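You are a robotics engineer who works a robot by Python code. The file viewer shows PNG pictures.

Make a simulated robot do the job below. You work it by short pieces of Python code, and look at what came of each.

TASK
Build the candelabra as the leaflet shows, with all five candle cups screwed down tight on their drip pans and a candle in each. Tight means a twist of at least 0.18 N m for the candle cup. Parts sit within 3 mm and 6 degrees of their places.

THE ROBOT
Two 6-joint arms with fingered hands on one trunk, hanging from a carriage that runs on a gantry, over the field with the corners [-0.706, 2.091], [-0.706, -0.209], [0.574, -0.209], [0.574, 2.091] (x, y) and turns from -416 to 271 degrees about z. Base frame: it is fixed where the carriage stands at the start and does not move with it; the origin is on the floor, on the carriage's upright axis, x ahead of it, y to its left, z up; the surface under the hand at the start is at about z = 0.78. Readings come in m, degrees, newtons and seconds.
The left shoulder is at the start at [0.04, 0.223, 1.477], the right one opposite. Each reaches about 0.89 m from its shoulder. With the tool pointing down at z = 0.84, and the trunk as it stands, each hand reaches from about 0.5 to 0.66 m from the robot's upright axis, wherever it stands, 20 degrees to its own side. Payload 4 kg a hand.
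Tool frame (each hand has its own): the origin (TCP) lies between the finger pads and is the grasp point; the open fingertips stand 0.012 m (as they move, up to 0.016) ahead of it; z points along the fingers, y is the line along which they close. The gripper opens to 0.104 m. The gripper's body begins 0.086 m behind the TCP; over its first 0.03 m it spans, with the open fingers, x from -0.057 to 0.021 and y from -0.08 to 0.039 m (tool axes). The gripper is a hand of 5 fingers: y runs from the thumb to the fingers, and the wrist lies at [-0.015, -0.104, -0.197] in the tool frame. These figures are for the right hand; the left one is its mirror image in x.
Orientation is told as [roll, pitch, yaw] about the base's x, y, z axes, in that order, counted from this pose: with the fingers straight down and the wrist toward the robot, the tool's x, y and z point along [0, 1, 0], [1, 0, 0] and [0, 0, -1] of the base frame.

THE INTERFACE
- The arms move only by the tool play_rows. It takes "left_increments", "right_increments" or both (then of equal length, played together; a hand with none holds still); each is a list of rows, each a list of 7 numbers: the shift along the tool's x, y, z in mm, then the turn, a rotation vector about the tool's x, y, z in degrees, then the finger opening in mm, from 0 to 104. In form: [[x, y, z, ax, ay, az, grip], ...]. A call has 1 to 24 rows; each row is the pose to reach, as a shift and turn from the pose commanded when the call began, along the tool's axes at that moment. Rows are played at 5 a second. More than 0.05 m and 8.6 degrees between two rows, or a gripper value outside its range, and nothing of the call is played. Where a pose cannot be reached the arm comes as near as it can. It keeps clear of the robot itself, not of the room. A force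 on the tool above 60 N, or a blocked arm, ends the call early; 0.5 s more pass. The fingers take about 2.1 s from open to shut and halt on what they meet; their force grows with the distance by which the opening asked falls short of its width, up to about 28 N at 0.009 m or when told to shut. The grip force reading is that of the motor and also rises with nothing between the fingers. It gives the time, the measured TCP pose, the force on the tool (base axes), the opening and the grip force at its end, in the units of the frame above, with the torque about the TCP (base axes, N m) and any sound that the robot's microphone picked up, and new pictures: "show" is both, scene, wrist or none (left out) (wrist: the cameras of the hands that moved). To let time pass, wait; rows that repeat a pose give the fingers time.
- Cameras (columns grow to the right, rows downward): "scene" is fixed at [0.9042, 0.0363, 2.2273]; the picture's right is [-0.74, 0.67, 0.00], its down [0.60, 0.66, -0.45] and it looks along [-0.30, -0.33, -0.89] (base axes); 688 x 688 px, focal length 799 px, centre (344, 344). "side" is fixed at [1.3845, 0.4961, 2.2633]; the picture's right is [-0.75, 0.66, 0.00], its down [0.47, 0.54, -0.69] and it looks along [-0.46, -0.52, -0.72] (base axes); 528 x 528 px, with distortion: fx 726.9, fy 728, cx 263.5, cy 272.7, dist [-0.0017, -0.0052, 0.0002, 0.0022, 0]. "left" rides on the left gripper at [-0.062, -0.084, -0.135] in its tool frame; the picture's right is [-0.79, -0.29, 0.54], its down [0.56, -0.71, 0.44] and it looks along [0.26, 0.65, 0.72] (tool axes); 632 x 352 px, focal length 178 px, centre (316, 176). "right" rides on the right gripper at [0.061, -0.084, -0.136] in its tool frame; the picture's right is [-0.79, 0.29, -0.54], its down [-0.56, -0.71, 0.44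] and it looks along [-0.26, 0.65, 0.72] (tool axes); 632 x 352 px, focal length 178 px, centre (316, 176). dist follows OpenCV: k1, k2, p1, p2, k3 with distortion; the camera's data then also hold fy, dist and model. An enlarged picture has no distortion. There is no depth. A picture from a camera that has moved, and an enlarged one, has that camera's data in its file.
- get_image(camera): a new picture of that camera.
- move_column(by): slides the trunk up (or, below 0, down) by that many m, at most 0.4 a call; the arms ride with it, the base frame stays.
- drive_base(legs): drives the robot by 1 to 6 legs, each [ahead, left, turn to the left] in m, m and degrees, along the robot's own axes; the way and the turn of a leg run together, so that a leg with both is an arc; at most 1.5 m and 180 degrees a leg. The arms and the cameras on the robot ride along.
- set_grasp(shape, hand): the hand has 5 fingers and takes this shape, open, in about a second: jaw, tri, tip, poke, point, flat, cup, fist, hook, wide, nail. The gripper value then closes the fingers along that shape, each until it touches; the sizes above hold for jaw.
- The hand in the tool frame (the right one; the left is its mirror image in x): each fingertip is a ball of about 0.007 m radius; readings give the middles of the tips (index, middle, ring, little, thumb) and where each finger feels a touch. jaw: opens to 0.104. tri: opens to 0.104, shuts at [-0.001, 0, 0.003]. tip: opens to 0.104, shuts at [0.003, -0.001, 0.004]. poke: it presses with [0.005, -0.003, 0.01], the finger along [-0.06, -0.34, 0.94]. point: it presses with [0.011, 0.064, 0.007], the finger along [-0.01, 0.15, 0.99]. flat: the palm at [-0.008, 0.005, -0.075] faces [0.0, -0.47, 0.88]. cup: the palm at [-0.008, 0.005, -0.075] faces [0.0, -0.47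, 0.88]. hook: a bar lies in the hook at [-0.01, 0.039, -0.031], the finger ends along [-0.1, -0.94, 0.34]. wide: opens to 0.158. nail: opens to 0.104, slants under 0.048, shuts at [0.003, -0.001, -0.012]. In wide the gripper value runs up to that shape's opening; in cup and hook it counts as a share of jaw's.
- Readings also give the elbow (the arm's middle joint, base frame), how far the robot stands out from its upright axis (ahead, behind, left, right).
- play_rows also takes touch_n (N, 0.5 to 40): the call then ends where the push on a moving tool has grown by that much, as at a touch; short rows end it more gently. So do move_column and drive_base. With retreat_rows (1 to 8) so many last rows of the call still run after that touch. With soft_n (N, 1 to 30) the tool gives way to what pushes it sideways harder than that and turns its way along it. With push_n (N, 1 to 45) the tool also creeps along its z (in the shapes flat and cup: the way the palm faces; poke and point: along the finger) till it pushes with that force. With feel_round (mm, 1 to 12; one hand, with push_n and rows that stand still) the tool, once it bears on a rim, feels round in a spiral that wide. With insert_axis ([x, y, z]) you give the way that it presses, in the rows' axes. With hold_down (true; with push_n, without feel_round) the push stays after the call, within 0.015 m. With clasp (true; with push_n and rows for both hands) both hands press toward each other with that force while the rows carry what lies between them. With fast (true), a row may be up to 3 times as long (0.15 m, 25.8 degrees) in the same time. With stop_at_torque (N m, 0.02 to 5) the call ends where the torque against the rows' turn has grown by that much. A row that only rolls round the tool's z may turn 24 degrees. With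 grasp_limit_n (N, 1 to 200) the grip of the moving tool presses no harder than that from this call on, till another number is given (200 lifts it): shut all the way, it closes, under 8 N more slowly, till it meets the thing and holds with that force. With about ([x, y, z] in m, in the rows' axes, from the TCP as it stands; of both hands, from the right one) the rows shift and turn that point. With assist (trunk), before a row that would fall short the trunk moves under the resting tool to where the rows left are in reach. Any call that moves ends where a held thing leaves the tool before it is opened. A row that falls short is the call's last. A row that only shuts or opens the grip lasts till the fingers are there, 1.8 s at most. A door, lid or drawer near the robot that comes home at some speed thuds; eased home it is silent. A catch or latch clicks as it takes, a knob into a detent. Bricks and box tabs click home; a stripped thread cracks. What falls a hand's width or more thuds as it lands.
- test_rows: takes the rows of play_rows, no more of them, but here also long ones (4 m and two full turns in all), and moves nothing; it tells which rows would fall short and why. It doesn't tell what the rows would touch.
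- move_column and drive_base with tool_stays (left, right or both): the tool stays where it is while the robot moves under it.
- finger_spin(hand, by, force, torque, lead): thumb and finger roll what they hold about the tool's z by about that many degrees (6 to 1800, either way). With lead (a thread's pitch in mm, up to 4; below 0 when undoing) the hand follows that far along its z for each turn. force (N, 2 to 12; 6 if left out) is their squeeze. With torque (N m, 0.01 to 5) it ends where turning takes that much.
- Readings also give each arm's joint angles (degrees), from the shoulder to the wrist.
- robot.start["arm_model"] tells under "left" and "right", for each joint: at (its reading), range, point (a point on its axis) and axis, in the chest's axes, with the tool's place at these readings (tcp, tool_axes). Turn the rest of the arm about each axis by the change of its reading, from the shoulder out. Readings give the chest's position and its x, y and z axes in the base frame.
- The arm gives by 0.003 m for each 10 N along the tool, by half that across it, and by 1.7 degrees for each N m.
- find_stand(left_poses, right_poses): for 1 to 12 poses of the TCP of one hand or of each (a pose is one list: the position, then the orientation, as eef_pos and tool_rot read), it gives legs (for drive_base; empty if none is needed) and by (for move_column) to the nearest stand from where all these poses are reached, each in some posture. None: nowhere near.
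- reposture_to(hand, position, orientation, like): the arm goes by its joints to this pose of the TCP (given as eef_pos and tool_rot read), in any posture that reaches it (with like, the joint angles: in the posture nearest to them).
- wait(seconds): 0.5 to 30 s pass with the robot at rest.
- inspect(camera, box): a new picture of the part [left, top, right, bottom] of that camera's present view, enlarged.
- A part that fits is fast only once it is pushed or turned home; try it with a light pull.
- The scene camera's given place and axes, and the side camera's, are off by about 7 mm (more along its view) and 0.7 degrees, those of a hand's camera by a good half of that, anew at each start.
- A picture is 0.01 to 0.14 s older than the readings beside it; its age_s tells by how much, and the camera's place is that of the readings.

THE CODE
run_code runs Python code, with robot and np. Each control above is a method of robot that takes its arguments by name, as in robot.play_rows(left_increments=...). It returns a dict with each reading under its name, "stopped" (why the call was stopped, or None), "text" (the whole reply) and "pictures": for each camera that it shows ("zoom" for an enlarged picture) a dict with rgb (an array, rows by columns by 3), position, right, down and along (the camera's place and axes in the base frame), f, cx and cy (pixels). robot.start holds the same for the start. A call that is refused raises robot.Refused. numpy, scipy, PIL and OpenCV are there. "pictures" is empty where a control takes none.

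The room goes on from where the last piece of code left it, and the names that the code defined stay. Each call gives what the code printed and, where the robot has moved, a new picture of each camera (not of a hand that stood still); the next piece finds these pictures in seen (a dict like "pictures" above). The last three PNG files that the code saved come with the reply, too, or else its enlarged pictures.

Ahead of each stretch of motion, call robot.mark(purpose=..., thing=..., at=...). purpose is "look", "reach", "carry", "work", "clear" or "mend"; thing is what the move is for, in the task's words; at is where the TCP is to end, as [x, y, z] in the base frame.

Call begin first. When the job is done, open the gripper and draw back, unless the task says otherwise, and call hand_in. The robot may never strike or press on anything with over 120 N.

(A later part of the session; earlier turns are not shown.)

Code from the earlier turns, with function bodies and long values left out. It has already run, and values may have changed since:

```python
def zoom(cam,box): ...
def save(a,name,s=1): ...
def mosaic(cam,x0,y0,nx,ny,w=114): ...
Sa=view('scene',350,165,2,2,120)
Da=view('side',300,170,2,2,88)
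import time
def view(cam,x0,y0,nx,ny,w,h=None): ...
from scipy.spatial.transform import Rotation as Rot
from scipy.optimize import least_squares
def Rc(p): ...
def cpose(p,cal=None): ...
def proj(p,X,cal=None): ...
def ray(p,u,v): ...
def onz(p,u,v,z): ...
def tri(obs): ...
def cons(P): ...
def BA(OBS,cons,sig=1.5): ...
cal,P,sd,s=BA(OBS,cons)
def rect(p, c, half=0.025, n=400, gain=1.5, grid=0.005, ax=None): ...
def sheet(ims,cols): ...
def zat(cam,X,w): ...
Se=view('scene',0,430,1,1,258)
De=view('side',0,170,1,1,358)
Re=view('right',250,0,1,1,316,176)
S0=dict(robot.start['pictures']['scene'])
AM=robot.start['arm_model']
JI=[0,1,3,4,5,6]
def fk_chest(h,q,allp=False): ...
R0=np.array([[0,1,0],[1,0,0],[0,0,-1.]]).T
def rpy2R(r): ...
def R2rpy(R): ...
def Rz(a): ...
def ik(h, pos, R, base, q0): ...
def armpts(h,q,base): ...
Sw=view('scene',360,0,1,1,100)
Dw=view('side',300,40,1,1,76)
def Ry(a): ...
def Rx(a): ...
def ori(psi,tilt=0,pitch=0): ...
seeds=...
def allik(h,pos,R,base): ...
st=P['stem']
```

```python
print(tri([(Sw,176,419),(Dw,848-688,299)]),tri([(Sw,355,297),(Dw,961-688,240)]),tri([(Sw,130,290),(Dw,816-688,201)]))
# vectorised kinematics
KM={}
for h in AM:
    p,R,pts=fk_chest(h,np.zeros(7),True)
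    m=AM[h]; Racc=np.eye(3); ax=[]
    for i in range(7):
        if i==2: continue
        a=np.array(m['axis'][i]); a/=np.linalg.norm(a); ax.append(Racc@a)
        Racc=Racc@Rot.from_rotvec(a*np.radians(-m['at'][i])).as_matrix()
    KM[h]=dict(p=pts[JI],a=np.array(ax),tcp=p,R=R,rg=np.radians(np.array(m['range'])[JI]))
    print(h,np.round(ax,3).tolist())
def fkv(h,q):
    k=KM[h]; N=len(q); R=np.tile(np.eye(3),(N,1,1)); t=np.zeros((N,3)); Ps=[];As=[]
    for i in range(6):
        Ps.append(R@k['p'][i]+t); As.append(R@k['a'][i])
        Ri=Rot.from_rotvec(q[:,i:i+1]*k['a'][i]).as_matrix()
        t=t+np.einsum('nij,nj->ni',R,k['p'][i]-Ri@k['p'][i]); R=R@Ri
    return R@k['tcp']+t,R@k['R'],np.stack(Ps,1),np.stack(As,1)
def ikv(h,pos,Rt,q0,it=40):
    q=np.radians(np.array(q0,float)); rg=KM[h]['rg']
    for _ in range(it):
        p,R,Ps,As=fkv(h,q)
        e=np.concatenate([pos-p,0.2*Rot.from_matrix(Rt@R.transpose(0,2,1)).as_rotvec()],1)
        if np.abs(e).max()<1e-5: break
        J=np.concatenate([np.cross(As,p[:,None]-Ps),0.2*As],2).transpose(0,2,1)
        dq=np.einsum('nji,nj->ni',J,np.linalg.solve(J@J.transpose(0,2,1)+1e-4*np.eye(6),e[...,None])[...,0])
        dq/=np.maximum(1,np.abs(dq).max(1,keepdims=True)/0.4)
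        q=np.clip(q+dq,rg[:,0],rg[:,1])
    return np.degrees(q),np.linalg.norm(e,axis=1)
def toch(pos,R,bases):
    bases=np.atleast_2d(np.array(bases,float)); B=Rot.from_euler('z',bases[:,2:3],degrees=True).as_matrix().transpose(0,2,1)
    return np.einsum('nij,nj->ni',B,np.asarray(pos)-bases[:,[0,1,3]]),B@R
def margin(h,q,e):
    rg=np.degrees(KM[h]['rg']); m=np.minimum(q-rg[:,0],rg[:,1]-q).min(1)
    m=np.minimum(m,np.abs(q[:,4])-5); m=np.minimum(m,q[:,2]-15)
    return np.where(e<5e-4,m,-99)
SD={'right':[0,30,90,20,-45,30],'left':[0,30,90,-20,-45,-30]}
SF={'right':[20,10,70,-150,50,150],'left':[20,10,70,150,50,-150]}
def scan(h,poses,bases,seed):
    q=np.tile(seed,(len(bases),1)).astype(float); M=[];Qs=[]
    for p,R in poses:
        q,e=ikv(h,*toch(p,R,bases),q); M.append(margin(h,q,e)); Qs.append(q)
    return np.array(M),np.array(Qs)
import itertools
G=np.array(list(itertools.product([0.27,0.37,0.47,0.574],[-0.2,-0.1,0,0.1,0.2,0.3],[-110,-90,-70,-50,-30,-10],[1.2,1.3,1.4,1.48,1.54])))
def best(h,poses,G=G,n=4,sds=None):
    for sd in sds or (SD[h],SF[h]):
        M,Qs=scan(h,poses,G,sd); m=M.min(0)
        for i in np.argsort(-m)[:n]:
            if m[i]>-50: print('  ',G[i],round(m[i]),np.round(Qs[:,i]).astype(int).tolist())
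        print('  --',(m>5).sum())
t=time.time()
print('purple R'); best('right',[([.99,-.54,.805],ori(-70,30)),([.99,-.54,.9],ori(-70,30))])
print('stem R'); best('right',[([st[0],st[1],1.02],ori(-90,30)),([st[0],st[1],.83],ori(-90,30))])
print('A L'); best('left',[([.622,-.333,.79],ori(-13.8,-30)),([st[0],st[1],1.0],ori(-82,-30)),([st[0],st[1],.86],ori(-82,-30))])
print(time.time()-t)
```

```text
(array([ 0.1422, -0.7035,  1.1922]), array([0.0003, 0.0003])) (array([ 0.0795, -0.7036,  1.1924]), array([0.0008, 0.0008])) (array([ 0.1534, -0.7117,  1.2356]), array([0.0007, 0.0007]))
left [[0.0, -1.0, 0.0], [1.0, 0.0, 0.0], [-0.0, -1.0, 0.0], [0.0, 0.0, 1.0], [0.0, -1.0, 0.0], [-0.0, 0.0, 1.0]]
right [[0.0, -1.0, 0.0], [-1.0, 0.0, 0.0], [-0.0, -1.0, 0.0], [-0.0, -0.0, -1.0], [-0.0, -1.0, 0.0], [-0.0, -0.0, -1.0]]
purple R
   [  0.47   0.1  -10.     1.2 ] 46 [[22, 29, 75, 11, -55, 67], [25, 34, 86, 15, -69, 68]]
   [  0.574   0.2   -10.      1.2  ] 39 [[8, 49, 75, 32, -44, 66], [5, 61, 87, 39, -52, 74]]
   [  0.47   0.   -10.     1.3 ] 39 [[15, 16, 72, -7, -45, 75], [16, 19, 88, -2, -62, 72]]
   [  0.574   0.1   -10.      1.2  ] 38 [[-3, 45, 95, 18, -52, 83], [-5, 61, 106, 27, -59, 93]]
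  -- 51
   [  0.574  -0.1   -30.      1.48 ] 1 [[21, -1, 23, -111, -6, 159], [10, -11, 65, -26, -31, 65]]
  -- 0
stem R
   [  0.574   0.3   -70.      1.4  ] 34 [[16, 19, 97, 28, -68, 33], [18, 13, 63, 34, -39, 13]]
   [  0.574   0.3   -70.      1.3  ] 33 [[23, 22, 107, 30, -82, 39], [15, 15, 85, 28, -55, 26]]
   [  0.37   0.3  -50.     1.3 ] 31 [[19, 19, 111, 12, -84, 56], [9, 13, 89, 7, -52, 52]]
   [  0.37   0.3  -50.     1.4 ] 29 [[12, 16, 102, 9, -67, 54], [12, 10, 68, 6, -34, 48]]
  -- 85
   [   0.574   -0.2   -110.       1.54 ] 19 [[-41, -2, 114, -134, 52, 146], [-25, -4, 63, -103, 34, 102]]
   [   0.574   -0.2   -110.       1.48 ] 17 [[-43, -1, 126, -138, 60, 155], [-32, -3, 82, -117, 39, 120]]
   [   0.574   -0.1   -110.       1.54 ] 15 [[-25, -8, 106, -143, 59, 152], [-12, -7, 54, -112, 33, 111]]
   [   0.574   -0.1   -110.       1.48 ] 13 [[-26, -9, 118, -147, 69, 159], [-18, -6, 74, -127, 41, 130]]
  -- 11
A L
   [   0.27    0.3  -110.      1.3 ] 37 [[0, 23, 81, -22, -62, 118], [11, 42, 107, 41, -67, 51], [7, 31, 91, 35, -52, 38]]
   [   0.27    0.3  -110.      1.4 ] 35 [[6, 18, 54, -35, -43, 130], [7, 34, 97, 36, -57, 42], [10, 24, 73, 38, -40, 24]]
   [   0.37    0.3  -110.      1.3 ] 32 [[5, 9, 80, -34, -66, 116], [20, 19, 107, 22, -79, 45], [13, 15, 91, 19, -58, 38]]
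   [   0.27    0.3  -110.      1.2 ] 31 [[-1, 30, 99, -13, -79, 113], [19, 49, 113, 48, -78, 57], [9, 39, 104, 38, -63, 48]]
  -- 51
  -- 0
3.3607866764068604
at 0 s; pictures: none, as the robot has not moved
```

```python
Rr=dict(robot.start['pictures']['right']);Rr['cam']='right'; Ll=dict(robot.start['pictures']['left']);Ll['cam']='left'
print('table legs',onz(Rr,170,133,0),onz(Rr,233,93,0),onz(Ll,343,243,0),onz(Ll,205,318,0),'bin',onz(Ll,368,172,0.3),onz(Rr,237,121,0.3))
G=np.array(list(itertools.product([0.3,0.37,0.44,0.51,0.574],[0,0.06,0.12,0.18,0.24,0.3],[-120,-110,-100,-90,-80,-70,-60],[1.2,1.27,1.34,1.41])))
sx,sy=st[:2]
def opt(h,alts):
    ms=[scan(h,a,G,SD[h])[0].min(0) for a in alts]
    return np.max(ms,0),np.argmax(ms,0)
T={}
T['Rstem']=opt('right',[[([sx,sy,1.02],ori(p,30)),([sx,sy,.83],ori(p,30))] for p in (-70,-90,-110,-130)])
T['A']=opt('left',[[([.622,-.333,.79],ori(-13.8,-30))]])
T['Ax']=opt('left',[[([sx,sy,1.0],ori(-82,-30)),([sx,sy,.86],ori(-82,-30))]])
T['W']=opt('left',[[([.804,-.314,.8],ori(p,-25))] for p in (-30,-50,-70,-90)])
T['B']=opt('left',[[([.856,-.562,.79],ori(-133,t))] for t in (0,15,-15)])
T['By']=opt('left',[[([sx,sy,1.0],ori(-172,t)),([sx,sy,.9],ori(-172,t))] for t in (0,)])
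T['Ay']=opt('left',[[([sx,sy,1.0],ori(8,-30)),([sx,sy,.86],ori(8,-30))]])
T['Bx']=opt('left',[[([sx,sy,1.0],ori(-82,0)),([sx,sy,.9],ori(-82,0))]])
T['teal']=opt('right',[[([.476,-.248,.81],ori(p,0)),([sx,sy,1.01],ori(p,0))] for p in (-30,-50,-70,-90)])
def show(keys,n=5):
    m=np.min([T[k][0] for k in keys],0); print(keys)
    for i in np.argsort(-m)[:n]: print('  ',G[i],[(k,int(T[k][0][i]),int(T[k][1][i])) for k in T])
show(['Rstem','A','Ax','W']); show(['B','By','teal']); show(['Rstem','A','Ax','W','B','By','teal']); show(['Rstem','A','Ay','W','teal']);show(['B','Bx','teal'])
```

```text
table legs [0.9508 0.3004 0.    ] [1.6282 0.2897 0.    ] [0.9544 0.3288 0.    ] [0.976  1.7762 0.    ] bin [ 1.1107 -0.0654  0.3   ] [ 1.1108 -0.0103  0.3   ]
['Rstem', 'A', 'Ax', 'W']
   [  0.44   0.3  -90.     1.27] [('Rstem', 2, 0), ('A', 5, 0), ('Ax', 1, 0), ('W', 45, 3), ('B', -99, 0), ('By', 8, 0), ('Ay', -99, 0), ('Bx', -99, 0), ('teal', -99, 0)]
   [  0.37   0.3  -80.     1.34] [('Rstem', 6, 0), ('A', 7, 0), ('Ax', 1, 0), ('W', 29, 1), ('B', -99, 0), ('By', -99, 0), ('Ay', -99, 0), ('Bx', -99, 0), ('teal', -99, 0)]
   [  0.44   0.3  -90.     1.2 ] [('Rstem', 2, 0), ('A', 2, 0), ('Ax', 0, 0), ('W', 44, 3), ('B', -99, 0), ('By', 10, 0), ('Ay', -99, 0), ('Bx', -99, 0), ('teal', -99, 0)]
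   [  0.37   0.24 -80.     1.41] [('Rstem', 3, 0), ('A', 9, 0), ('Ax', 0, 0), ('W', 21, 1), ('B', -99, 0), ('By', -99, 0), ('Ay', -99, 0), ('Bx', -99, 0), ('teal', -99, 0)]
   [   0.51    0.3  -100.      1.2 ] [('Rstem', 0, 0), ('A', 3, 0), ('Ax', 3, 0), ('W', 47, 3), ('B', -99, 0), ('By', 9, 0), ('Ay', -99, 0), ('Bx', -99, 0), ('teal', -99, 0)]
['B', 'By', 'teal']
   [   0.3    0.  -120.     1.2] [('Rstem', -99, 0), ('A', -99, 0), ('Ax', -99, 0), ('W', -99, 0), ('B', -99, 0), ('By', -99, 0), ('Ay', -99, 0), ('Bx', -99, 0), ('teal', -99, 0)]
   [   0.3     0.   -120.      1.27] [('Rstem', -99, 0), ('A', 4, 0), ('Ax', -99, 0), ('W', -99, 0), ('B', -99, 0), ('By', -99, 0), ('Ay', -99, 0), ('Bx', -99, 0), ('teal', -99, 0)]
   [   0.3     0.   -120.      1.34] [('Rstem', -99, 0), ('A', 11, 0), ('Ax', -99, 0), ('W', -99, 0), ('B', 16, 1), ('By', -99, 0), ('Ay', -99, 0), ('Bx', -99, 0), ('teal', -99, 0)]
   [   0.3     0.   -120.      1.41] [('Rstem', -99, 0), ('A', 8, 0), ('Ax', -99, 0), ('W', -99, 0), ('B', -99, 0), ('By', -99, 0), ('Ay', -99, 0), ('Bx', -99, 0), ('teal', -99, 0)]
   [   0.3    0.  -110.     1.2] [('Rstem', -99, 0), ('A', 7, 0), ('Ax', -99, 0), ('W', -99, 0), ('B', 36, 0), ('By', -99, 0), ('Ay', -99, 0), ('Bx', -99, 0), ('teal', -99, 0)]
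['Rstem', 'A', 'Ax', 'W', 'B', 'By', 'teal']
   [   0.3    0.  -120.     1.2] [('Rstem', -99, 0), ('A', -99, 0), ('Ax', -99, 0), ('W', -99, 0), ('B', -99, 0), ('By', -99, 0), ('Ay', -99, 0), ('Bx', -99, 0), ('teal', -99, 0)]
   [   0.3     0.   -120.      1.27] [('Rstem', -99, 0), ('A', 4, 0), ('Ax', -99, 0), ('W', -99, 0), ('B', -99, 0), ('By', -99, 0), ('Ay', -99, 0), ('Bx', -99, 0), ('teal', -99, 0)]
   [   0.3     0.   -120.      1.34] [('Rstem', -99, 0), ('A', 11, 0), ('Ax', -99, 0), ('W', -99, 0), ('B', 16, 1), ('By', -99, 0), ('Ay', -99, 0), ('Bx', -99, 0), ('teal', -99, 0)]
   [   0.3     0.   -120.      1.41] [('Rstem', -99, 0), ('A', 8, 0), ('Ax', -99, 0), ('W', -99, 0), ('B', -99, 0), ('By', -99, 0), ('Ay', -99, 0), ('Bx', -99, 0), ('teal', -99, 0)]
   [   0.3    0.  -110.     1.2] [('Rstem', -99, 0), ('A', 7, 0), ('Ax', -99, 0), ('W', -99, 0), ('B', 36, 0), ('By', -99, 0), ('Ay', -99, 0), ('Bx', -99, 0), ('teal', -99, 0)]
['Rstem', 'A', 'Ay', 'W', 'teal']
   [   0.3    0.  -120.     1.2] [('Rstem', -99, 0), ('A', -99, 0), ('Ax', -99, 0), ('W', -99, 0), ('B', -99, 0), ('By', -99, 0), ('Ay', -99, 0), ('Bx', -99, 0), ('teal', -99, 0)]
   [   0.3     0.   -120.      1.27] [('Rstem', -99, 0), ('A', 4, 0), ('Ax', -99, 0), ('W', -99, 0), ('B', -99, 0), ('By', -99, 0), ('Ay', -99, 0), ('Bx', -99, 0), ('teal', -99, 0)]
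   [   0.3     0.   -120.      1.34] [('Rstem', -99, 0), ('A', 11, 0), ('Ax', -99, 0), ('W', -99, 0), ('B', 16, 1), ('By', -99, 0), ('Ay', -99, 0), ('Bx', -99, 0), ('teal', -99, 0)]
   [   0.3     0.   -120.      1.41] [('Rstem', -99, 0), ('A', 8, 0), ('Ax', -99, 0), ('W', -99, 0), ('B', -99, 0), ('By', -99, 0), ('Ay', -99, 0), ('Bx', -99, 0), ('teal', -99, 0)]
   [   0.3    0.  -110.     1.2] [('Rstem', -99, 0), ('A', 7, 0), ('Ax', -99, 0), ('W', -99, 0), ('B', 36, 0), ('By', -99, 0), ('Ay', -99, 0), ('Bx', -99, 0), ('teal', -99, 0)]
['B', 'Bx', 'teal']
   [   0.3    0.  -120.     1.2] [('Rstem', -99, 0), ('A', -99, 0), ('Ax', -99, 0), ('W', -99, 0), ('B', -99, 0), ('By', -99, 0), ('Ay', -99, 0), ('Bx', -99, 0), ('teal', -99, 0)]
   [   0.3     0.   -120.      1.27] [('Rstem', -99, 0), ('A', 4, 0), ('Ax', -99, 0), ('W', -99, 0), ('B', -99, 0), ('By', -99, 0), ('Ay', -99, 0), ('Bx', -99, 0), ('teal', -99, 0)]
   [   0.3     0.   -120.      1.34] [('Rstem', -99, 0), ('A', 11, 0), ('Ax', -99, 0), ('W', -99, 0), ('B', 16, 1), ('By', -99, 0), ('Ay', -99, 0), ('Bx', -99, 0), ('teal', -99, 0)]
   [   0.3     0.   -120.      1.41] [('Rstem', -99, 0), ('A', 8, 0), ('Ax', -99, 0), ('W', -99, 0), ('B', -99, 0), ('By', -99, 0), ('Ay', -99, 0), ('Bx', -99, 0), ('teal', -99, 0)]
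   [   0.3    0.  -110.     1.2] [('Rstem', -99, 0), ('A', 7, 0), ('Ax', -99, 0), ('W', -99, 0), ('B', 36, 0), ('By', -99, 0), ('Ay', -99, 0), ('Bx', -99, 0), ('teal', -99, 0)]
at 0 s; pictures: none, as the robot has not moved
```

```python
xs=np.arange(0.3,0.81,0.05); ys=np.arange(-0.6,0.21,0.1)
def wsmap(h,psi,tilt,dz,seed):
    XY=np.array(list(itertools.product(xs,ys))); m=None
    q=np.tile(seed,(len(XY),1)).astype(float)
    for d in dz:
        pos=np.c_[XY,np.full(len(XY),d)]
        q,e=ikv(h,pos,np.tile(ori(psi,tilt),(len(XY),1,1)),q); mm=margin(h,q,e); m=mm if m is None else np.minimum(m,mm)
    return m.reshape(len(xs),len(ys))
print('cols y',np.round(ys,1))
for tilt in (0,30):
    out=[]
    psis=(-70,-40,0,40,80)
    Ms=[wsmap('right',p,tilt,[-0.33,-0.53],SD['right']) for p in psis]
    print('tilt',tilt,psis)
    for i,x in enumerate(xs):
        print('%.2f'%x,' | '.join(' '.join('%2d'%v if v>-50 else ' .' for v in M[i]) for M in Ms))
```

```text
cols y [-0.6 -0.5 -0.4 -0.3 -0.2 -0.1 -0.   0.1  0.2]
tilt 0 (-70, -40, 0, 40, 80)
0.30  .  .  .  .  .  .  .  .  . |  .  .  .  .  .  .  .  .  . |  .  .  .  .  .  .  .  .  . |  .  .  .  .  .  .  .  .  . |  .  .  .  .  .  .  .  .  .
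0.35  .  .  .  1  .  .  .  .  . |  .  .  2  5  .  .  .  .  . |  .  .  .  .  .  .  .  .  . |  .  .  .  .  .  .  .  .  . | 21  .  . 11  2  .  .  .  .
0.40  .  6  2  5  .  .  .  .  . |  .  . 11 10  .  .  .  .  . |  .  .  .  4  .  .  .  .  . |  .  .  .  8  4  .  .  .  . |  . 25 28 20  .  .  .  .  .
0.45 20  8  5  8  .  .  .  .  . | 37 25 14 13  .  .  .  .  . |  .  . 17 13  0  .  .  .  . | 25 41 26 17  6  .  .  .  . |  . 13 16 10  .  .  .  .  .
0.50 21 12  9 10  .  .  .  .  . | 38 25 16 14  .  .  .  .  . | 42 36 26 18  5  .  .  .  . |  . 38 34 20  9  .  .  .  . |  .  .  8  5  .  .  .  .  .
0.55 22 17 13 12  .  .  .  .  . | 34 27 21 16  .  .  .  .  . | 24 39 29 21  8  .  .  .  . |  . 25 27 19 13  3  .  .  . |  .  .  .  3  1  1  .  .  .
0.60  . 19 18 14  2  .  .  .  . |  . 31 26 17  3  .  .  .  . |  . 35 30 26 10  .  .  .  . |  .  . 25 21 18  6  .  .  . |  .  .  .  .  5  8  2  .  .
0.65  .  .  .  0  .  .  .  .  . |  .  0 24 18  6  .  .  .  . |  .  . 31 26 13  0  .  .  . |  .  .  . 23 22  9  .  .  . |  .  .  .  .  .  .  .  .  .
0.70  .  .  .  .  .  .  .  .  . |  .  .  .  .  .  .  .  .  . |  .  .  . 11 13 -9  .  .  . |  .  .  .  .  .  .  .  .  . |  .  .  .  .  .  .  .  .  .
0.75  .  .  .  .  .  .  .  .  . |  .  .  .  .  .  .  .  .  . |  .  .  .  .  .  .  .  .  . |  .  .  .  .  .  .  .  .  . |  .  .  .  .  .  .  .  .  .
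0.80  .  .  .  .  .  .  .  .  . |  .  .  .  .  .  .  .  .  . |  .  .  .  .  .  .  .  .  . |  .  .  .  .  .  .  .  .  . |  .  .  .  .  .  .  .  .  .
tilt 30 (-70, -40, 0, 40, 80)
0.30  .  .  .  .  .  .  .  .  . |  .  .  .  .  .  .  .  .  . |  .  .  .  .  .  .  .  .  . |  .  .  .  .  1  .  .  .  . |  .  3  6  6  .  .  .  .  .
0.35  .  .  1  1  .  .  .  .  . |  .  .  .  .  .  .  .  .  . |  .  .  .  .  .  .  .  .  . |  . 28 13 19  9  0  .  .  . |  .  .  .  .  .  .  .  .  .
0.40  .  .  8  7  .  .  .  .  . |  .  .  .  2  .  .  .  .  . |  .  .  . 10  3  .  .  .  . |  . 16 33 27 18  2  .  .  . |  .  .  .  .  .  .  .  .  .
0.45  . 21 16 10  .  .  .  .  . |  .  . 15  9  .  .  .  .  . |  . 25 16 16 12  0  .  .  . |  .  . 25 25 15  5  .  .  . |  .  .  .  .  .  .  .  .  .
0.50 29 30 25 12  .  .  .  .  . | 23 28 22 18  3  .  .  .  . |  . 38 36 25 21  4  .  .  . |  .  .  . 18 13  8  1  .  . |  .  .  .  .  .  .  .  .  .
0.55 27 37 31 14  .  .  .  .  . | 28 30 32 27  7  .  .  .  . |  .  . 45 36 27  8  .  .  . |  .  .  . 15 13 12  5  .  . |  .  .  .  .  .  .  .  .  .
0.60 21 33 30 16  .  .  .  .  . |  . 30 33 27 10  .  .  .  . |  .  . 29 36 27 10  .  .  . |  .  .  .  .  . 12  .  .  . |  .  .  .  .  .  .  .  .  .
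0.65  . 22 29 17  3  .  .  .  . |  . 19 30 26 12  .  .  .  . |  .  .  . 27 26 12  .  .  . |  .  .  .  .  .  .  .  .  . |  .  .  .  .  .  .  .  .  .
0.70  .  .  7 15  6  .  .  .  . |  .  . 12 24 14  1  .  .  . |  .  .  .  .  .  .  .  .  . |  .  .  .  .  .  .  .  .  . |  .  .  .  .  .  .  .  .  .
0.75  .  .  .  .  .  .  .  .  . |  .  .  .  .  .  .  .  .  . |  .  .  .  .  .  .  .  .  . |  .  .  .  .  .  .  .  .  . |  .  .  .  .  .  .  .  .  .
0.80  .  .  .  .  .  .  .  .  . |  .  .  .  .  .  .  .  .  . |  .  .  .  .  .  .  .  .  . |  .  .  .  .  .  .  .  .  . |  .  .  .  .  .  .  .  .  .
at 0 s; pictures: none, as the robot has not moved
```

```python
z1=view('right',80,0,1,1,237,132); z2=view('left',160,80,1,1,237,132)
save(np.vstack([z1['rgb'],z2['rgb']]),'a.png',1.6)
pp=P['purple'].copy()
G=np.array(list(itertools.product([0.4,0.46,0.52,0.56],[-0.05,0,0.05,0.1,0.15,0.2,0.25,0.3],[-80,-70,-60,-50,-40,-30,-20,-10],[1.34])))
for psi in (-60,-70,-80):
    print('purple',psi); best('right',[([.99,-.54,.805],ori(psi,30)),([.95,-.5,.95],ori(psi,30))],G,3,[SD['right']])
for psi in (-70,-90,-110):
    print('stem',psi); best('right',[([sx,sy,1.02],ori(psi,30)),([sx,sy,.83],ori(psi,30))],G,3,[SD['right']])
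```

```text
purple -60
   [  0.56   0.   -20.     1.34] 33 [[11, 12, 75, 8, -40, 49], [3, 15, 111, 7, -68, 56]]
   [  0.46  -0.05 -10.     1.34] 33 [[15, 12, 67, -3, -38, 63], [7, 13, 105, -2, -68, 64]]
   [  0.52   0.   -10.     1.34] 32 [[7, 20, 75, 7, -37, 62], [-4, 29, 111, 9, -63, 73]]
  -- 40
purple -70
   [  0.52   0.   -10.     1.34] 33 [[7, 17, 74, -7, -40, 78], [-2, 23, 111, -2, -69, 80]]
   [  0.56   0.05 -20.     1.34] 32 [[15, 13, 66, 0, -37, 62], [6, 18, 105, 3, -67, 66]]
   [  0.56   0.05 -10.     1.34] 32 [[3, 25, 75, 1, -37, 78], [-12, 40, 112, 7, -61, 91]]
  -- 40
purple -80
   [  0.52   0.05 -10.     1.34] 35 [[11, 19, 66, -13, -40, 90], [1, 26, 105, -5, -70, 89]]
   [  0.52   0.   -10.     1.34] 35 [[8, 14, 72, -19, -44, 92], [1, 17, 109, -12, -73, 85]]
   [  0.46   0.   -10.     1.34] 34 [[19, 11, 57, -23, -40, 93], [11, 12, 98, -16, -71, 82]]
  -- 35
stem -70
   [  0.52   0.3  -60.     1.34] 40 [[14, 38, 104, 52, -70, 30], [12, 25, 78, 51, -52, 6]]
   [  0.56   0.3  -60.     1.34] 39 [[9, 47, 105, 60, -63, 31], [10, 31, 78, 58, -50, 4]]
   [  0.46   0.3  -60.     1.34] 38 [[20, 25, 102, 41, -77, 28], [17, 17, 75, 42, -53, 8]]
  -- 62
stem -90
   [  0.56   0.3  -70.     1.34] 35 [[21, 18, 103, 27, -77, 36], [16, 12, 77, 28, -49, 22]]
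   [  0.46   0.3  -60.     1.34] 34 [[17, 17, 107, 18, -77, 46], [11, 11, 81, 16, -47, 36]]
   [  0.52   0.3  -60.     1.34] 33 [[10, 31, 111, 28, -72, 52], [7, 19, 84, 25, -45, 36]]
  -- 53
stem -110
   [  0.52   0.3  -60.     1.34] 32 [[11, 19, 112, 4, -79, 65], [5, 12, 84, -4, -46, 65]]
   [  0.4    0.3  -50.     1.34] 31 [[14, 12, 110, -8, -82, 70], [6, 8, 82, -16, -48, 79]]
   [  0.56   0.3  -60.     1.34] 30 [[6, 29, 114, 11, -76, 71], [2, 17, 86, 2, -44, 66]]
  -- 45
at 0 s; pictures: a.png
```

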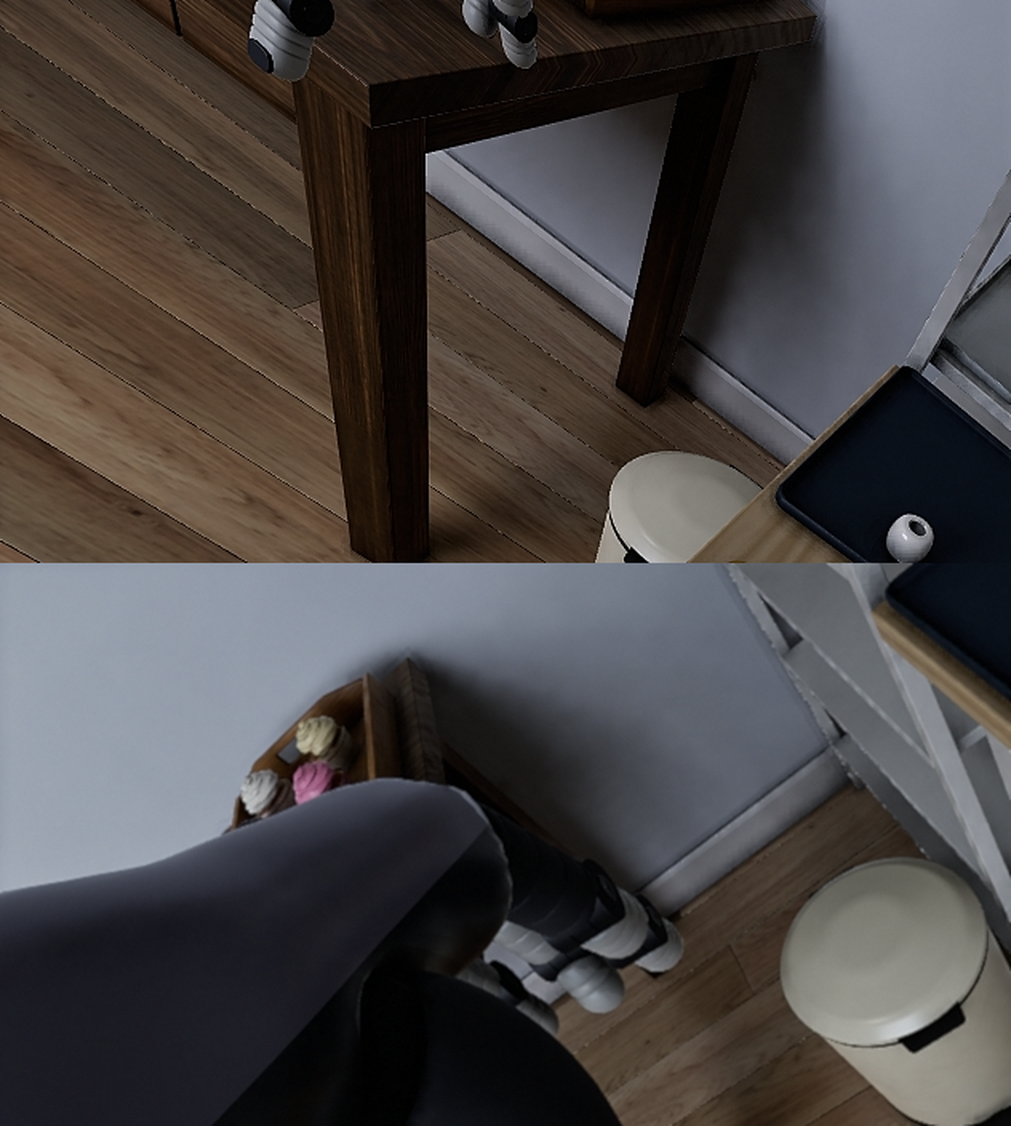

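```python
d=ray(z1,370/1.6,87/1.6); c0=cpose(z1)[0]; print('side table corner',c0+d*(0.92-c0[0])/d[0])
from scipy.ndimage import gaussian_filter1d
ST=dict(robot.start); LOG=[]
def upd(r,quiet=False,h=None):
    ST.update({k:v for k,v in r.items() if k not in('pictures',)}); LOG.append({k:v for k,v in r.items() if k!='pictures'})
    if not quiet:
        print('t %.1f'%ST['time_s'],'stop:',r.get('stopped'),'base',ST['robot x, y, heading'],'chest z',ST['chest position'][2])
        for hh in ([h] if h else ['left','right']):
            print(' ',hh,ST[hh+'_eef_pos'],ST[hh+'_tool_rot'],'F',ST[hh+'_force'],'M',ST[hh+'_moment'],'gap',ST[hh+'_finger_gap'],ST[hh+'_grasp_force'],'q',ST[hh+'_joint angles'])
        known=set(robot.start)
        ex={k:v for k,v in r.items() if k not in known}
        if ex: print('  extra',ex)
    return r
def pose(h): return np.array(ST[h+'_eef_pos'],float),rpy2R(ST[h+'_tool_rot'])
def base(): return np.array(list(ST['robot x, y, heading'])+[ST['chest position'][2]],float)
GR={'left':104.,'right':104.}
def interp(p0,Rr0,g0,wps,vmm=35,vdeg=7,smooth=0.6,n=None):
    Ps=[p0];Rs=[Rr0];Gs=[g0]
    for w in wps:
        Ps.append(np.array(w[0],float)); Rs.append(w[1] if len(w)>1 and w[1] is not None else Rs[-1]); Gs.append(w[2] if len(w)>2 and w[2] is not None else Gs[-1])
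    T=[0]
    for i,w in enumerate(wps):
        v=w[3] if len(w)>3 else vmm
        T.append(T[-1]+max(np.linalg.norm(Ps[i+1]-Ps[i])*1000/v,np.degrees(Rot.from_matrix(Rs[i].T@Rs[i+1]).magnitude())/vdeg,abs(Gs[i+1]-Gs[i])/12,1e-3))
    from scipy.spatial.transform import Slerp
    pad=smooth*2; tt=np.linspace(-pad*2,T[-1]+pad*2,600); tc=np.clip(tt,0,T[-1])
    X=np.c_[np.stack([np.interp(tc,T,np.array(Ps)[:,k]) for k in range(3)],1),Slerp(T,Rot.from_matrix([Rr0.T@R for R in Rs]))(tc).as_rotvec(),np.interp(tc,T,Gs)]
    Xe=X[-1].copy()
    if smooth>0: X=gaussian_filter1d(X,smooth/(tt[1]-tt[0]),axis=0,mode='nearest')
    n=n or max(1,int(np.ceil(T[-1]+pad*1.5)))
    ts=np.linspace(-pad*.75,T[-1]+pad*.75,n+1)[1:]
    Y=np.stack([np.interp(ts,tt,X[:,k]) for k in range(7)],1); Y[-1]=Xe
    return [(y[:3],Rr0@Rot.from_rotvec(y[3:6]).as_matrix(),y[6]) for y in Y]
def torows(p0,Rr0,path):
    return [[*(Rr0.T@(p-p0)*1000).round(3).tolist(),*np.degrees(Rot.from_matrix(Rr0.T@R).as_rotvec()).round(3).tolist(),float(np.clip(g,0,104))] for p,R,g in path]
def chk(h,path,b=None,q=None,verbose=True):
    b=base() if b is None else b
    q=np.array(ST[h+'_joint angles'],float)[JI][None] if q is None else np.array(q,float)[None]; ms=[];qs=[];el=[]
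    for p,R,g in path:
        q,e=ikv(h,*toch(p,R,b),q); ms.append(int(margin(h,q,e)[0])); qs.append(q[0])
        el.append(fkv(h,np.radians(q))[2][0]@Rz(b[2]).T+b[[0,1,3]])
    el=np.array(el)
    if verbose: print(' chk',len(path),'rows; margins',ms,'q end',np.round(qs[-1]),'max step',np.abs(np.diff(qs,axis=0)).max().round() if len(qs)>1 else 0,'elbow',el[-1,2],'wrist',el[-1,4])
    return ms,np.array(qs),el
CMD={}
def cmd(h):
    return CMD[h] if h in CMD else pose(h)
def go(h,wps,vmm=35,vdeg=7,smooth=0.6,dry=False,hold=0,quiet=False,**kw):
    p0,Rr0=cmd(h); path=interp(p0,Rr0,GR[h],wps,vmm,vdeg,smooth); path+= [path[-1]]*hold
    ms=chk(h,path,verbose=dry)[0]
    if dry: return path
    if min(ms)<-50: print('WARNING unreachable',ms); assert kw.pop('force_ok',False)
    kw.pop('force_ok',None)
    nch=int(np.ceil(len(path)/24)); sz=int(np.ceil(len(path)/nch))
    for i in range(0,len(path),sz):
        seg=path[i:i+sz]
        r=robot.play_rows(**{h+'_increments':torows(p0,Rr0,seg)},**kw)
        p0,Rr0,GR[h]=seg[-1]; CMD[h]=(p0,Rr0)
        if r['stopped'] or any(k in kw for k in('push_n','soft_n','feel_round')): CMD.pop(h,None)
        if r['stopped']: break
    return upd(r,quiet,h)
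def drive_to(*targets,**kw):
    b=base()[:3]; legs=[]
    for t in targets:
        t=np.array(t,float); dth=t[2]-b[2]; d=Rz(b[2]).T[:2,:2]@(t[:2]-b[:2]); a=np.radians(dth)
        if abs(a)>1e-4:
            V=np.array([[np.sin(a),-(1-np.cos(a))],[1-np.cos(a),np.sin(a)]])/a; d=np.linalg.solve(V,d)
        legs.append([float(d[0]),float(d[1]),float(dth)]); b=t
    r=robot.drive_base(legs=legs,**kw); CMD.clear(); return upd(r)
def column(by,**kw):
    r=robot.move_column(by=float(by),**kw); CMD.clear(); return upd(r)
qq,e=ikv('left',np.array([[0.42,0.36,-0.35]]),ori(10)[None],[SD['left']]); print(qq,e)
like=np.zeros(7); like[JI]=qq[0]
robot.mark(purpose='reach',thing='purple bead',at=[0.99,-0.54,0.805])
r=upd(robot.reposture_to(hand='left',position=[0.42,0.36,1.477-0.35],orientation=[0,0,10],like=like.tolist()))
```

```text
side table corner [0.92   0.2521 0.733 ]
[[ -6.3155  28.125  132.2974  14.5537 -87.9903  26.8489]] [0.]
t 4.3 stop: None base [0.0001, -0.0005, 0.2] chest z 1.4773
  left [0.4198, 0.3602, 1.1257] [0.0, 0.0, 10.0] F [0.6, 0.6, 0.0] M [0.02, 0.04, 0.0] gap 0.1038 0.0 q [-6.4, 28.2, 0.0, 132.4, 14.5, -88.0, 26.9]
  right [0.362, -0.3788, 1.0989] [0.0, 0.0, 0.0] F [-1.1, 0.2, -0.3] M [0.0, 0.02, -0.04] gap 0.1037 0.0 q [-39.2, 68.8, 0.0, 135.0, 16.6, -51.3, 57.6]
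at 4 s; pictures: scene, left, side
```

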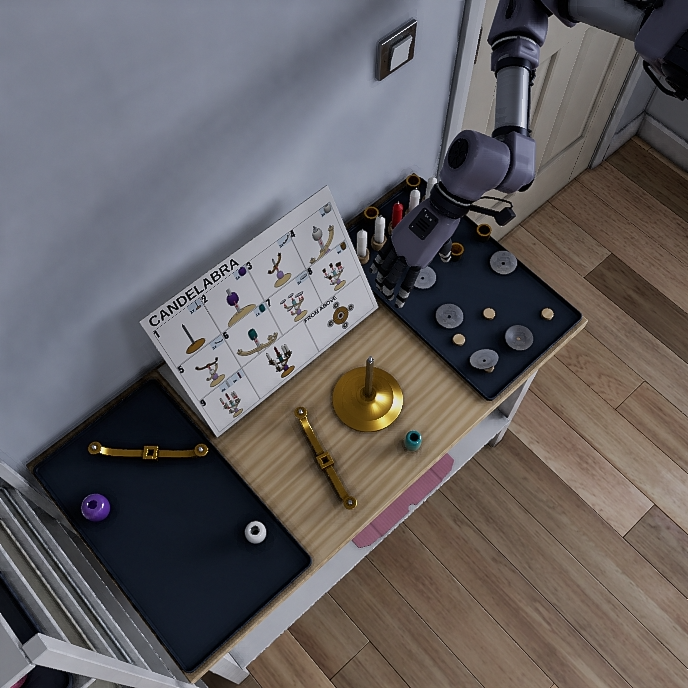

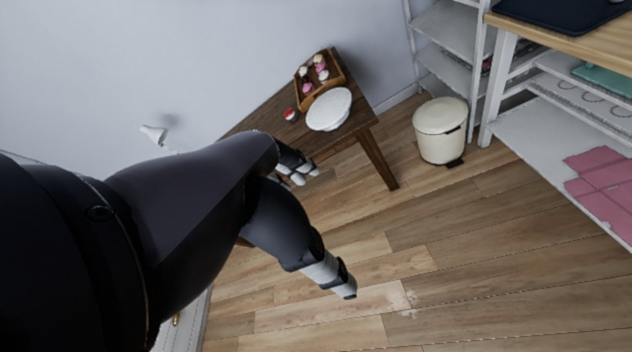

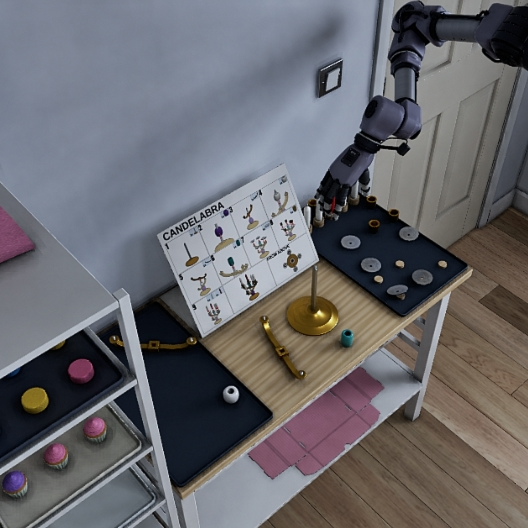

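```python
def snap(cam):
    p=dict(robot.get_image(camera=cam)['pictures'][cam]); p['cam']=cam; return p
r=drive_to((0.53,0.02,-25))
r=upd(robot.set_grasp(shape='tri',hand='right'),h='right')
print(r['right_fingertips']); print(r['text'])
```

```text
t 7.4 stop: None base [0.5256, 0.0152, -25.5] chest z 1.4762
  left [1.0603, 0.1624, 1.1269] [0.0, 0.1, -15.4] F [0.7, -0.5, -0.2] M [0.0, -0.02, -0.02] gap 0.1038 0.1 q [-6.2, 28.1, 0.0, 132.3, 14.6, -88.1, 26.8]
  right [0.6917, -0.4794, 1.1003] [0.0, 0.1, -25.4] F [-0.4, -0.2, -0.3] M [-0.03, 0.01, -0.02] gap 0.1038 0.1 q [-39.2, 68.8, 0.0, 135.0, 16.6, -51.3, 57.6]
t 8.3 stop: None base [0.5259, 0.0151, -25.5] chest z 1.4762
  right [0.6922, -0.4794, 1.1003] [0.0, 0.1, -25.4] F [0.2, 0.0, 0.1] M [0.0, -0.02, -0.01] gap 0.1039 0.0 q [-39.2, 68.8, 0.0, 135.0, 16.6, -51.3, 57.7]
[[0.0103, 0.058, 0.0028], [-0.0101, 0.0596, 0.0042], [-0.0257, -0.0065, -0.0511], [-0.0421, -0.0109, -0.0557], [-0.0001, -0.0595, 0.0022]]
time_s: 8.3
left_eef_pos: [1.0608, 0.1623, 1.127]
left_tool_rot: [0.0, 0.0, -15.4]
left_force: [0.0, -0.5, -0.2]
left_moment: [0.02, 0.01, -0.01]
left_finger_gap: 0.1038
left_grasp_force: 0.1
left_shape: jaw
left_fingertips: [[-0.0114, 0.0575, 0.0034], [0.0103, 0.0587, 0.0035], [0.0316, 0.0589, -0.0001], [0.0554, 0.0546, -0.0171], [0.0, -0.059, 0.0028]]
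left_joint angles: [-6.3, 28.1, 0.0, 132.4, 14.6, -88.1, 26.8]
left_elbow: [0.7275, 0.3505, 1.1709]
right_eef_pos: [0.6922, -0.4794, 1.1003]
right_tool_rot: [0.0, 0.1, -25.4]
right_force: [0.2, 0.0, 0.1]
right_moment: [0.0, -0.02, -0.01]
right_finger_gap: 0.1039
right_grasp_force: 0.0
right_shape: tri
right_fingertips: [[0.0103, 0.058, 0.0028], [-0.0101, 0.0596, 0.0042], [-0.0257, -0.0065, -0.0511], [-0.0421, -0.0109, -0.0557], [-0.0001, -0.0595, 0.0022]]
right_joint angles: [-39.2, 68.8, 0.0, 135.0, 16.6, -51.3, 57.7]
right_elbow: [0.2831, -0.4662, 1.3632]
trunk travel left (down, up): [-0.73, 0.07]
robot x, y, heading: [0.5259, 0.0151, -25.5]
stands out: [0.495, 0.095, 0.457, 0.624]
chest position: [0.5259, 0.0202, 1.4762]
chest axes: [[0.9031, -0.4294, 0.0], [0.4294, 0.9031, 0.0], [0.0, 0.0, 1.0]]
at 8 s; pictures: scene, right, left, side
```

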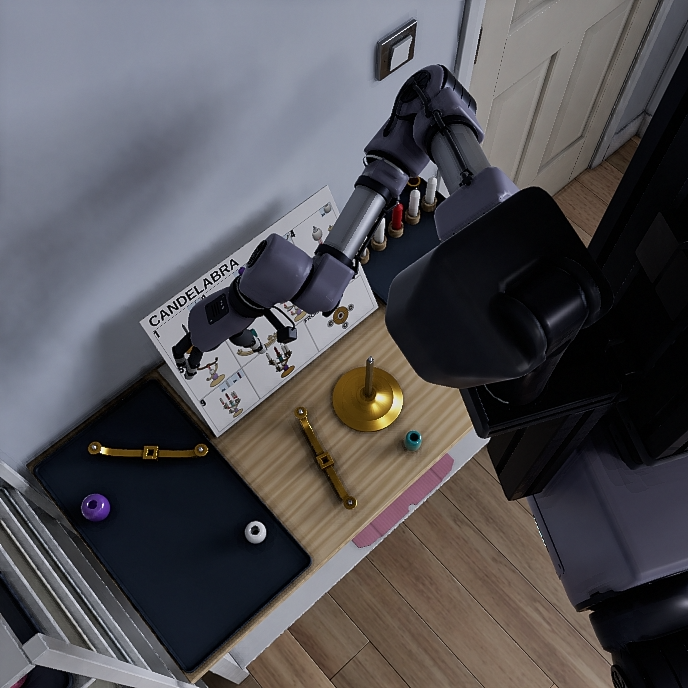

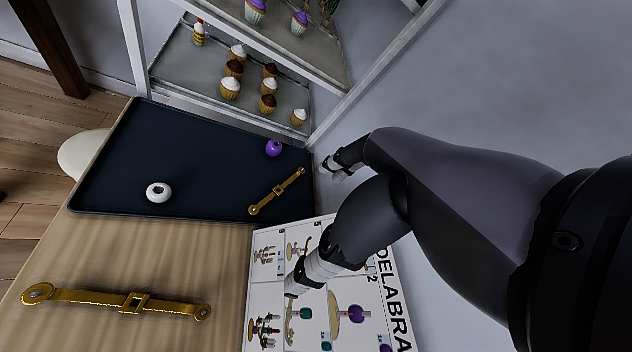

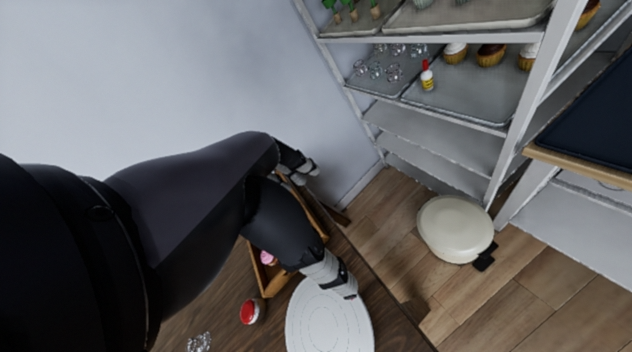

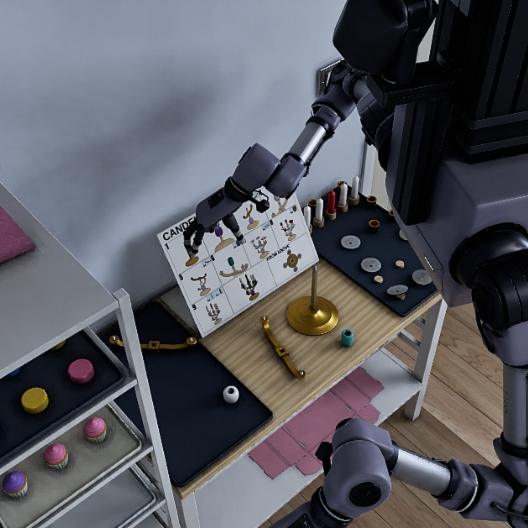

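```python
def base():
    ax=np.array(ST['chest axes']); hd=np.degrees(np.arctan2(ax[0][1],ax[0][0]))
    c=ST['chest position']; return np.array([c[0],c[1],hd,c[2]],float)
def full(cam,n=4):
    # whole hand-camera view, enlarged n times
    p=view(cam,0,0,n,n,632//n,352//n); h=cam
    p['tcp']=pose(h); p['t']=ST['time_s']; return p
V={}
V['r1']=full('right'); print(V['r1']['rgb'].shape,V['r1']['f'],V['r1']['cx'],V['r1']['cy'])
print(base())
r=column(-0.135)
V['r2']=full('right')
pth=go('right',[([0.90,-0.50,0.93],ori(-55,22),85),([0.985,-0.538,0.87],ori(-65,30),72)],dry=True)
```

```text
(1408, 2528, 3) 710.0 1264.0 704.0
[  0.5259   0.0202 -25.4298   1.4762]
t 10.6 stop: None base [0.5259, 0.0151, -25.5] chest z 1.3418
  left [1.0604, 0.1624, 0.9933] [0.1, 0.0, -15.4] F [-0.6, 0.8, -0.3] M [0.02, 0.02, -0.04] gap 0.1038 0.2 q [-6.2, 28.1, 0.0, 132.4, 14.6, -88.2, 26.7]
  right [0.6931, -0.4785, 0.9645] [0.0, 0.0, -25.4] F [-1.1, 0.6, -0.2] M [-0.01, -0.01, 0.01] gap 0.1039 0.2 q [-39.2, 68.9, 0.0, 135.0, 16.5, -51.3, 57.9]
 chk 11 rows; margins [9, 12, 17, 22, 28, 35, 32, 30, 29, 28, 27] q end [ 21.   5.  73.   0. -49.  50.] max step 14.0 elbow [ 0.5926 -0.2925  1.0338] wrist [ 0.8397 -0.4906  1.0334]
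at 11 s; pictures: scene, right, left, side, 109_zoom.png, 110_zoom.png, 111_zoom.png
```

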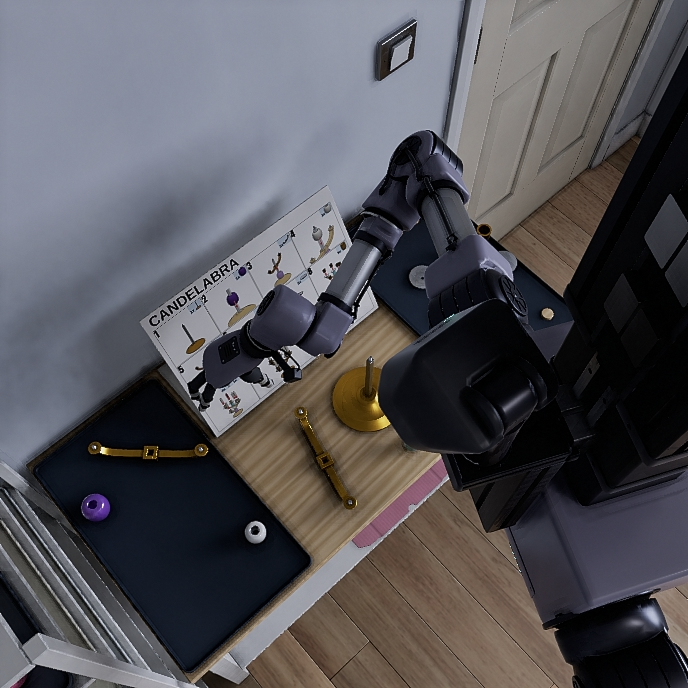

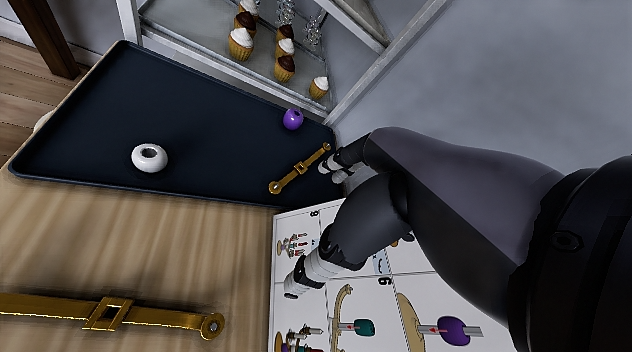

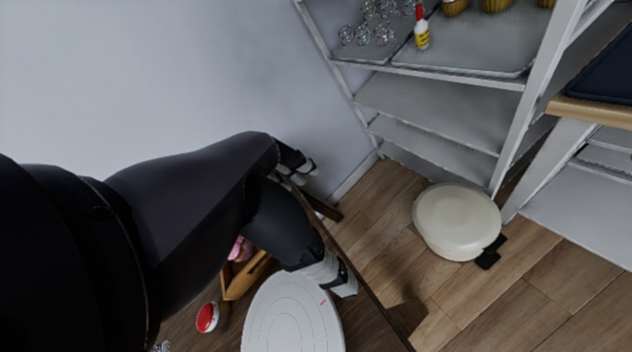

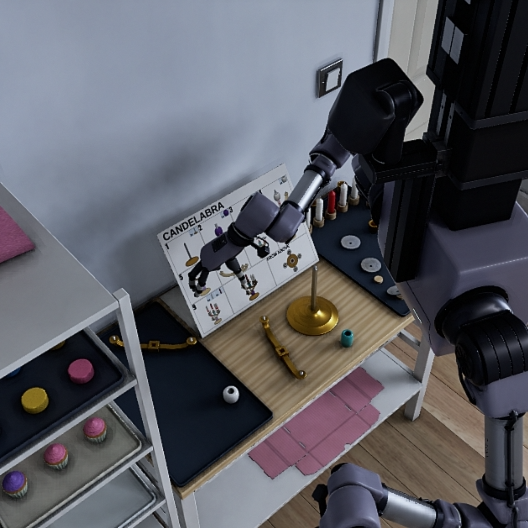

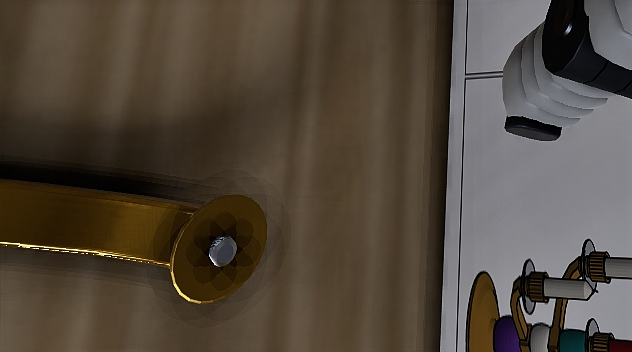

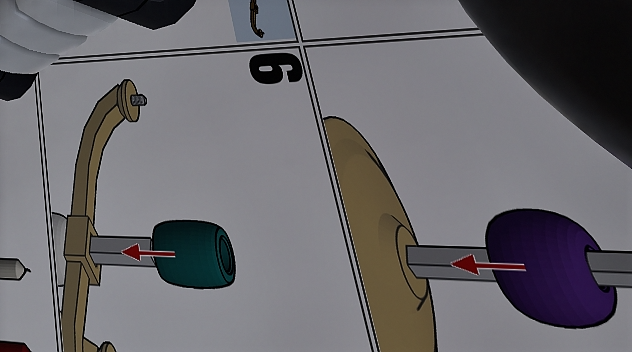

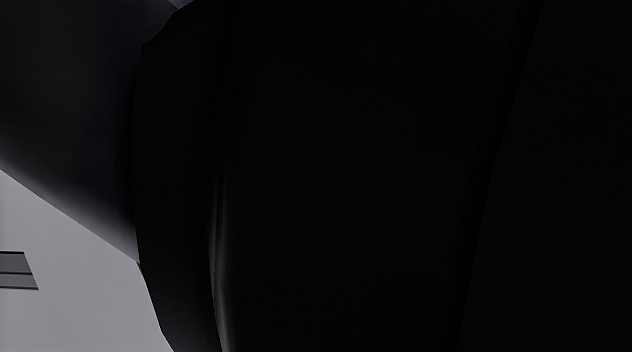

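```python
CAND=dict(top=0.972,r=0.01)
def clear_pts(X):
    # distance of points to room obstacles
    d={}
    d['wall']=X[:,1]+0.712
    dx=np.maximum(1.06-X[:,0],0);dy=np.maximum(X[:,1]+0.215,0);dz=np.maximum(X[:,2]-1.44,0); d['shelf']=np.sqrt(dx**2+dy**2+dz**2)
    a=np.array([-0.507,0.78]);b=np.array([-0.655,1.047]); t=np.clip(((X[:,1:]-a)@(b-a))/((b-a)@(b-a)),0,1)
    dyz=np.linalg.norm(X[:,1:]-(a+t[:,None]*(b-a)),axis=1); dx=np.maximum(np.maximum(0.321-X[:,0],X[:,0]-0.744),0); d['leaf']=np.hypot(dyz,dx)
    dr=np.maximum(np.linalg.norm(X[:,:2]-P['stem'][:2],axis=1)-CAND['r'],0); d['cand']=np.hypot(dr,np.maximum(X[:,2]-CAND['top'],0))
    dx=np.maximum(np.maximum(0.02-X[:,0],X[:,0]-1.045),0); dy=np.maximum(X[:,1]+0.195,0); d['table']=np.sqrt(dx**2+dy**2+np.maximum(X[:,2]-0.79,0)**2)
    return d
def armclear(h,qs,b):
    p,R,Ps,As=fkv(h,np.radians(np.array(qs))); out={}
    sgn=1 if h=='left' else -1
    fw=Ps[:,3]-sgn*As[:,3]*0.21
    segs=[(Ps[:,1],Ps[:,2],0.06),(Ps[:,2],Ps[:,3],0.06),(Ps[:,3],fw,0.05),(fw,Ps[:,4],0.055),(Ps[:,4],Ps[:,5],0.05)]
    for A_,B_,rr in segs:
        X=np.concatenate([A_+(B_-A_)*t for t in np.linspace(0,1,7)])@Rz(b[2]).T+b[[0,1,3]]
        for k,v in clear_pts(X).items(): out[k]=min(out.get(k,9),round(float(v.min()-rr),3))
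    return out
_chk=chk
def chk(h,path,b=None,q=None,verbose=True):
    b=base() if b is None else np.array(b,float)
    ms,qs,el=_chk(h,path,b,q,verbose); c=armclear(h,qs,b)
    if verbose or min(c.values())<0.02: print(' arm clearance',c)
    return ms,qs,el
pth=go('right',[([0.90,-0.50,0.93],ori(-55,22),85),([0.985,-0.538,0.87],ori(-65,30),72),([0.99,-0.54,0.80],)],dry=True)
save(np.zeros((8,8,3)),'a.png')
```

```text
chk 13 rows; margins [9, 12, 17, 22, 28, 35, 32, 30, 29, 28, 27, 27, 27] q end [ 25.   4.  55.  -1. -34.  50.] max step 14.0 elbow [ 0.6099 -0.2955  1.0424] wrist [ 0.8447 -0.4926  0.9634]
 arm clearance {'wall': 0.149, 'shelf': 0.131, 'leaf': 0.088, 'cand': 0.004, 'table': 0.085}
at 11 s; pictures: a.png
```

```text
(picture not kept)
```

```python
res=[]
for vx,vy,vz,ps,tl in itertools.product([0.86,0.92],[-0.48,-0.54],[0.93,1.0],[-30,-45,-60],[0,15,30]):
    for pe in (-50,-65):
        pth=interp(*cmd('right'),104,[([vx,vy,vz],ori(ps,tl),85),([0.985,-0.538,0.87],ori(pe,30),72),([0.99,-0.54,0.80],)])
        ms,qs,el=_chk('right',pth,verbose=False); c=armclear('right',qs,base())
        res.append((c['cand'],c['leaf'],min(ms),vx,vy,vz,ps,tl,pe))
res.sort(reverse=True)
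for x in res[:12]: print(x)
save(np.zeros((8,8,3)),'a.png')
```

```text
(0.032, 0.076, 9, 0.92, -0.54, 1.0, -30, 30, -65)
(0.032, 0.06, 9, 0.92, -0.54, 1.0, -30, 30, -50)
(0.019, 0.053, 9, 0.86, -0.54, 1.0, -30, 30, -50)
(0.017, 0.06, 9, 0.86, -0.54, 1.0, -30, 15, -50)
(0.016, 0.04, 9, 0.92, -0.54, 0.93, -30, 30, -50)
(0.016, 0.04, 9, 0.92, -0.54, 0.93, -30, 30, -65)
(0.015, 0.088, 8, 0.86, -0.48, 1.0, -45, 0, -65)
(0.015, 0.06, 8, 0.86, -0.48, 1.0, -45, 0, -50)
(0.015, 0.026, 9, 0.86, -0.54, 0.93, -30, 30, -50)
(0.014, 0.088, 9, 0.92, -0.54, 1.0, -45, 30, -65)
(0.014, 0.088, 8, 0.92, -0.48, 1.0, -45, 0, -65)
(0.014, 0.088, 8, 0.86, -0.48, 0.93, -60, 0, -65)
at 11 s; pictures: a.png
```

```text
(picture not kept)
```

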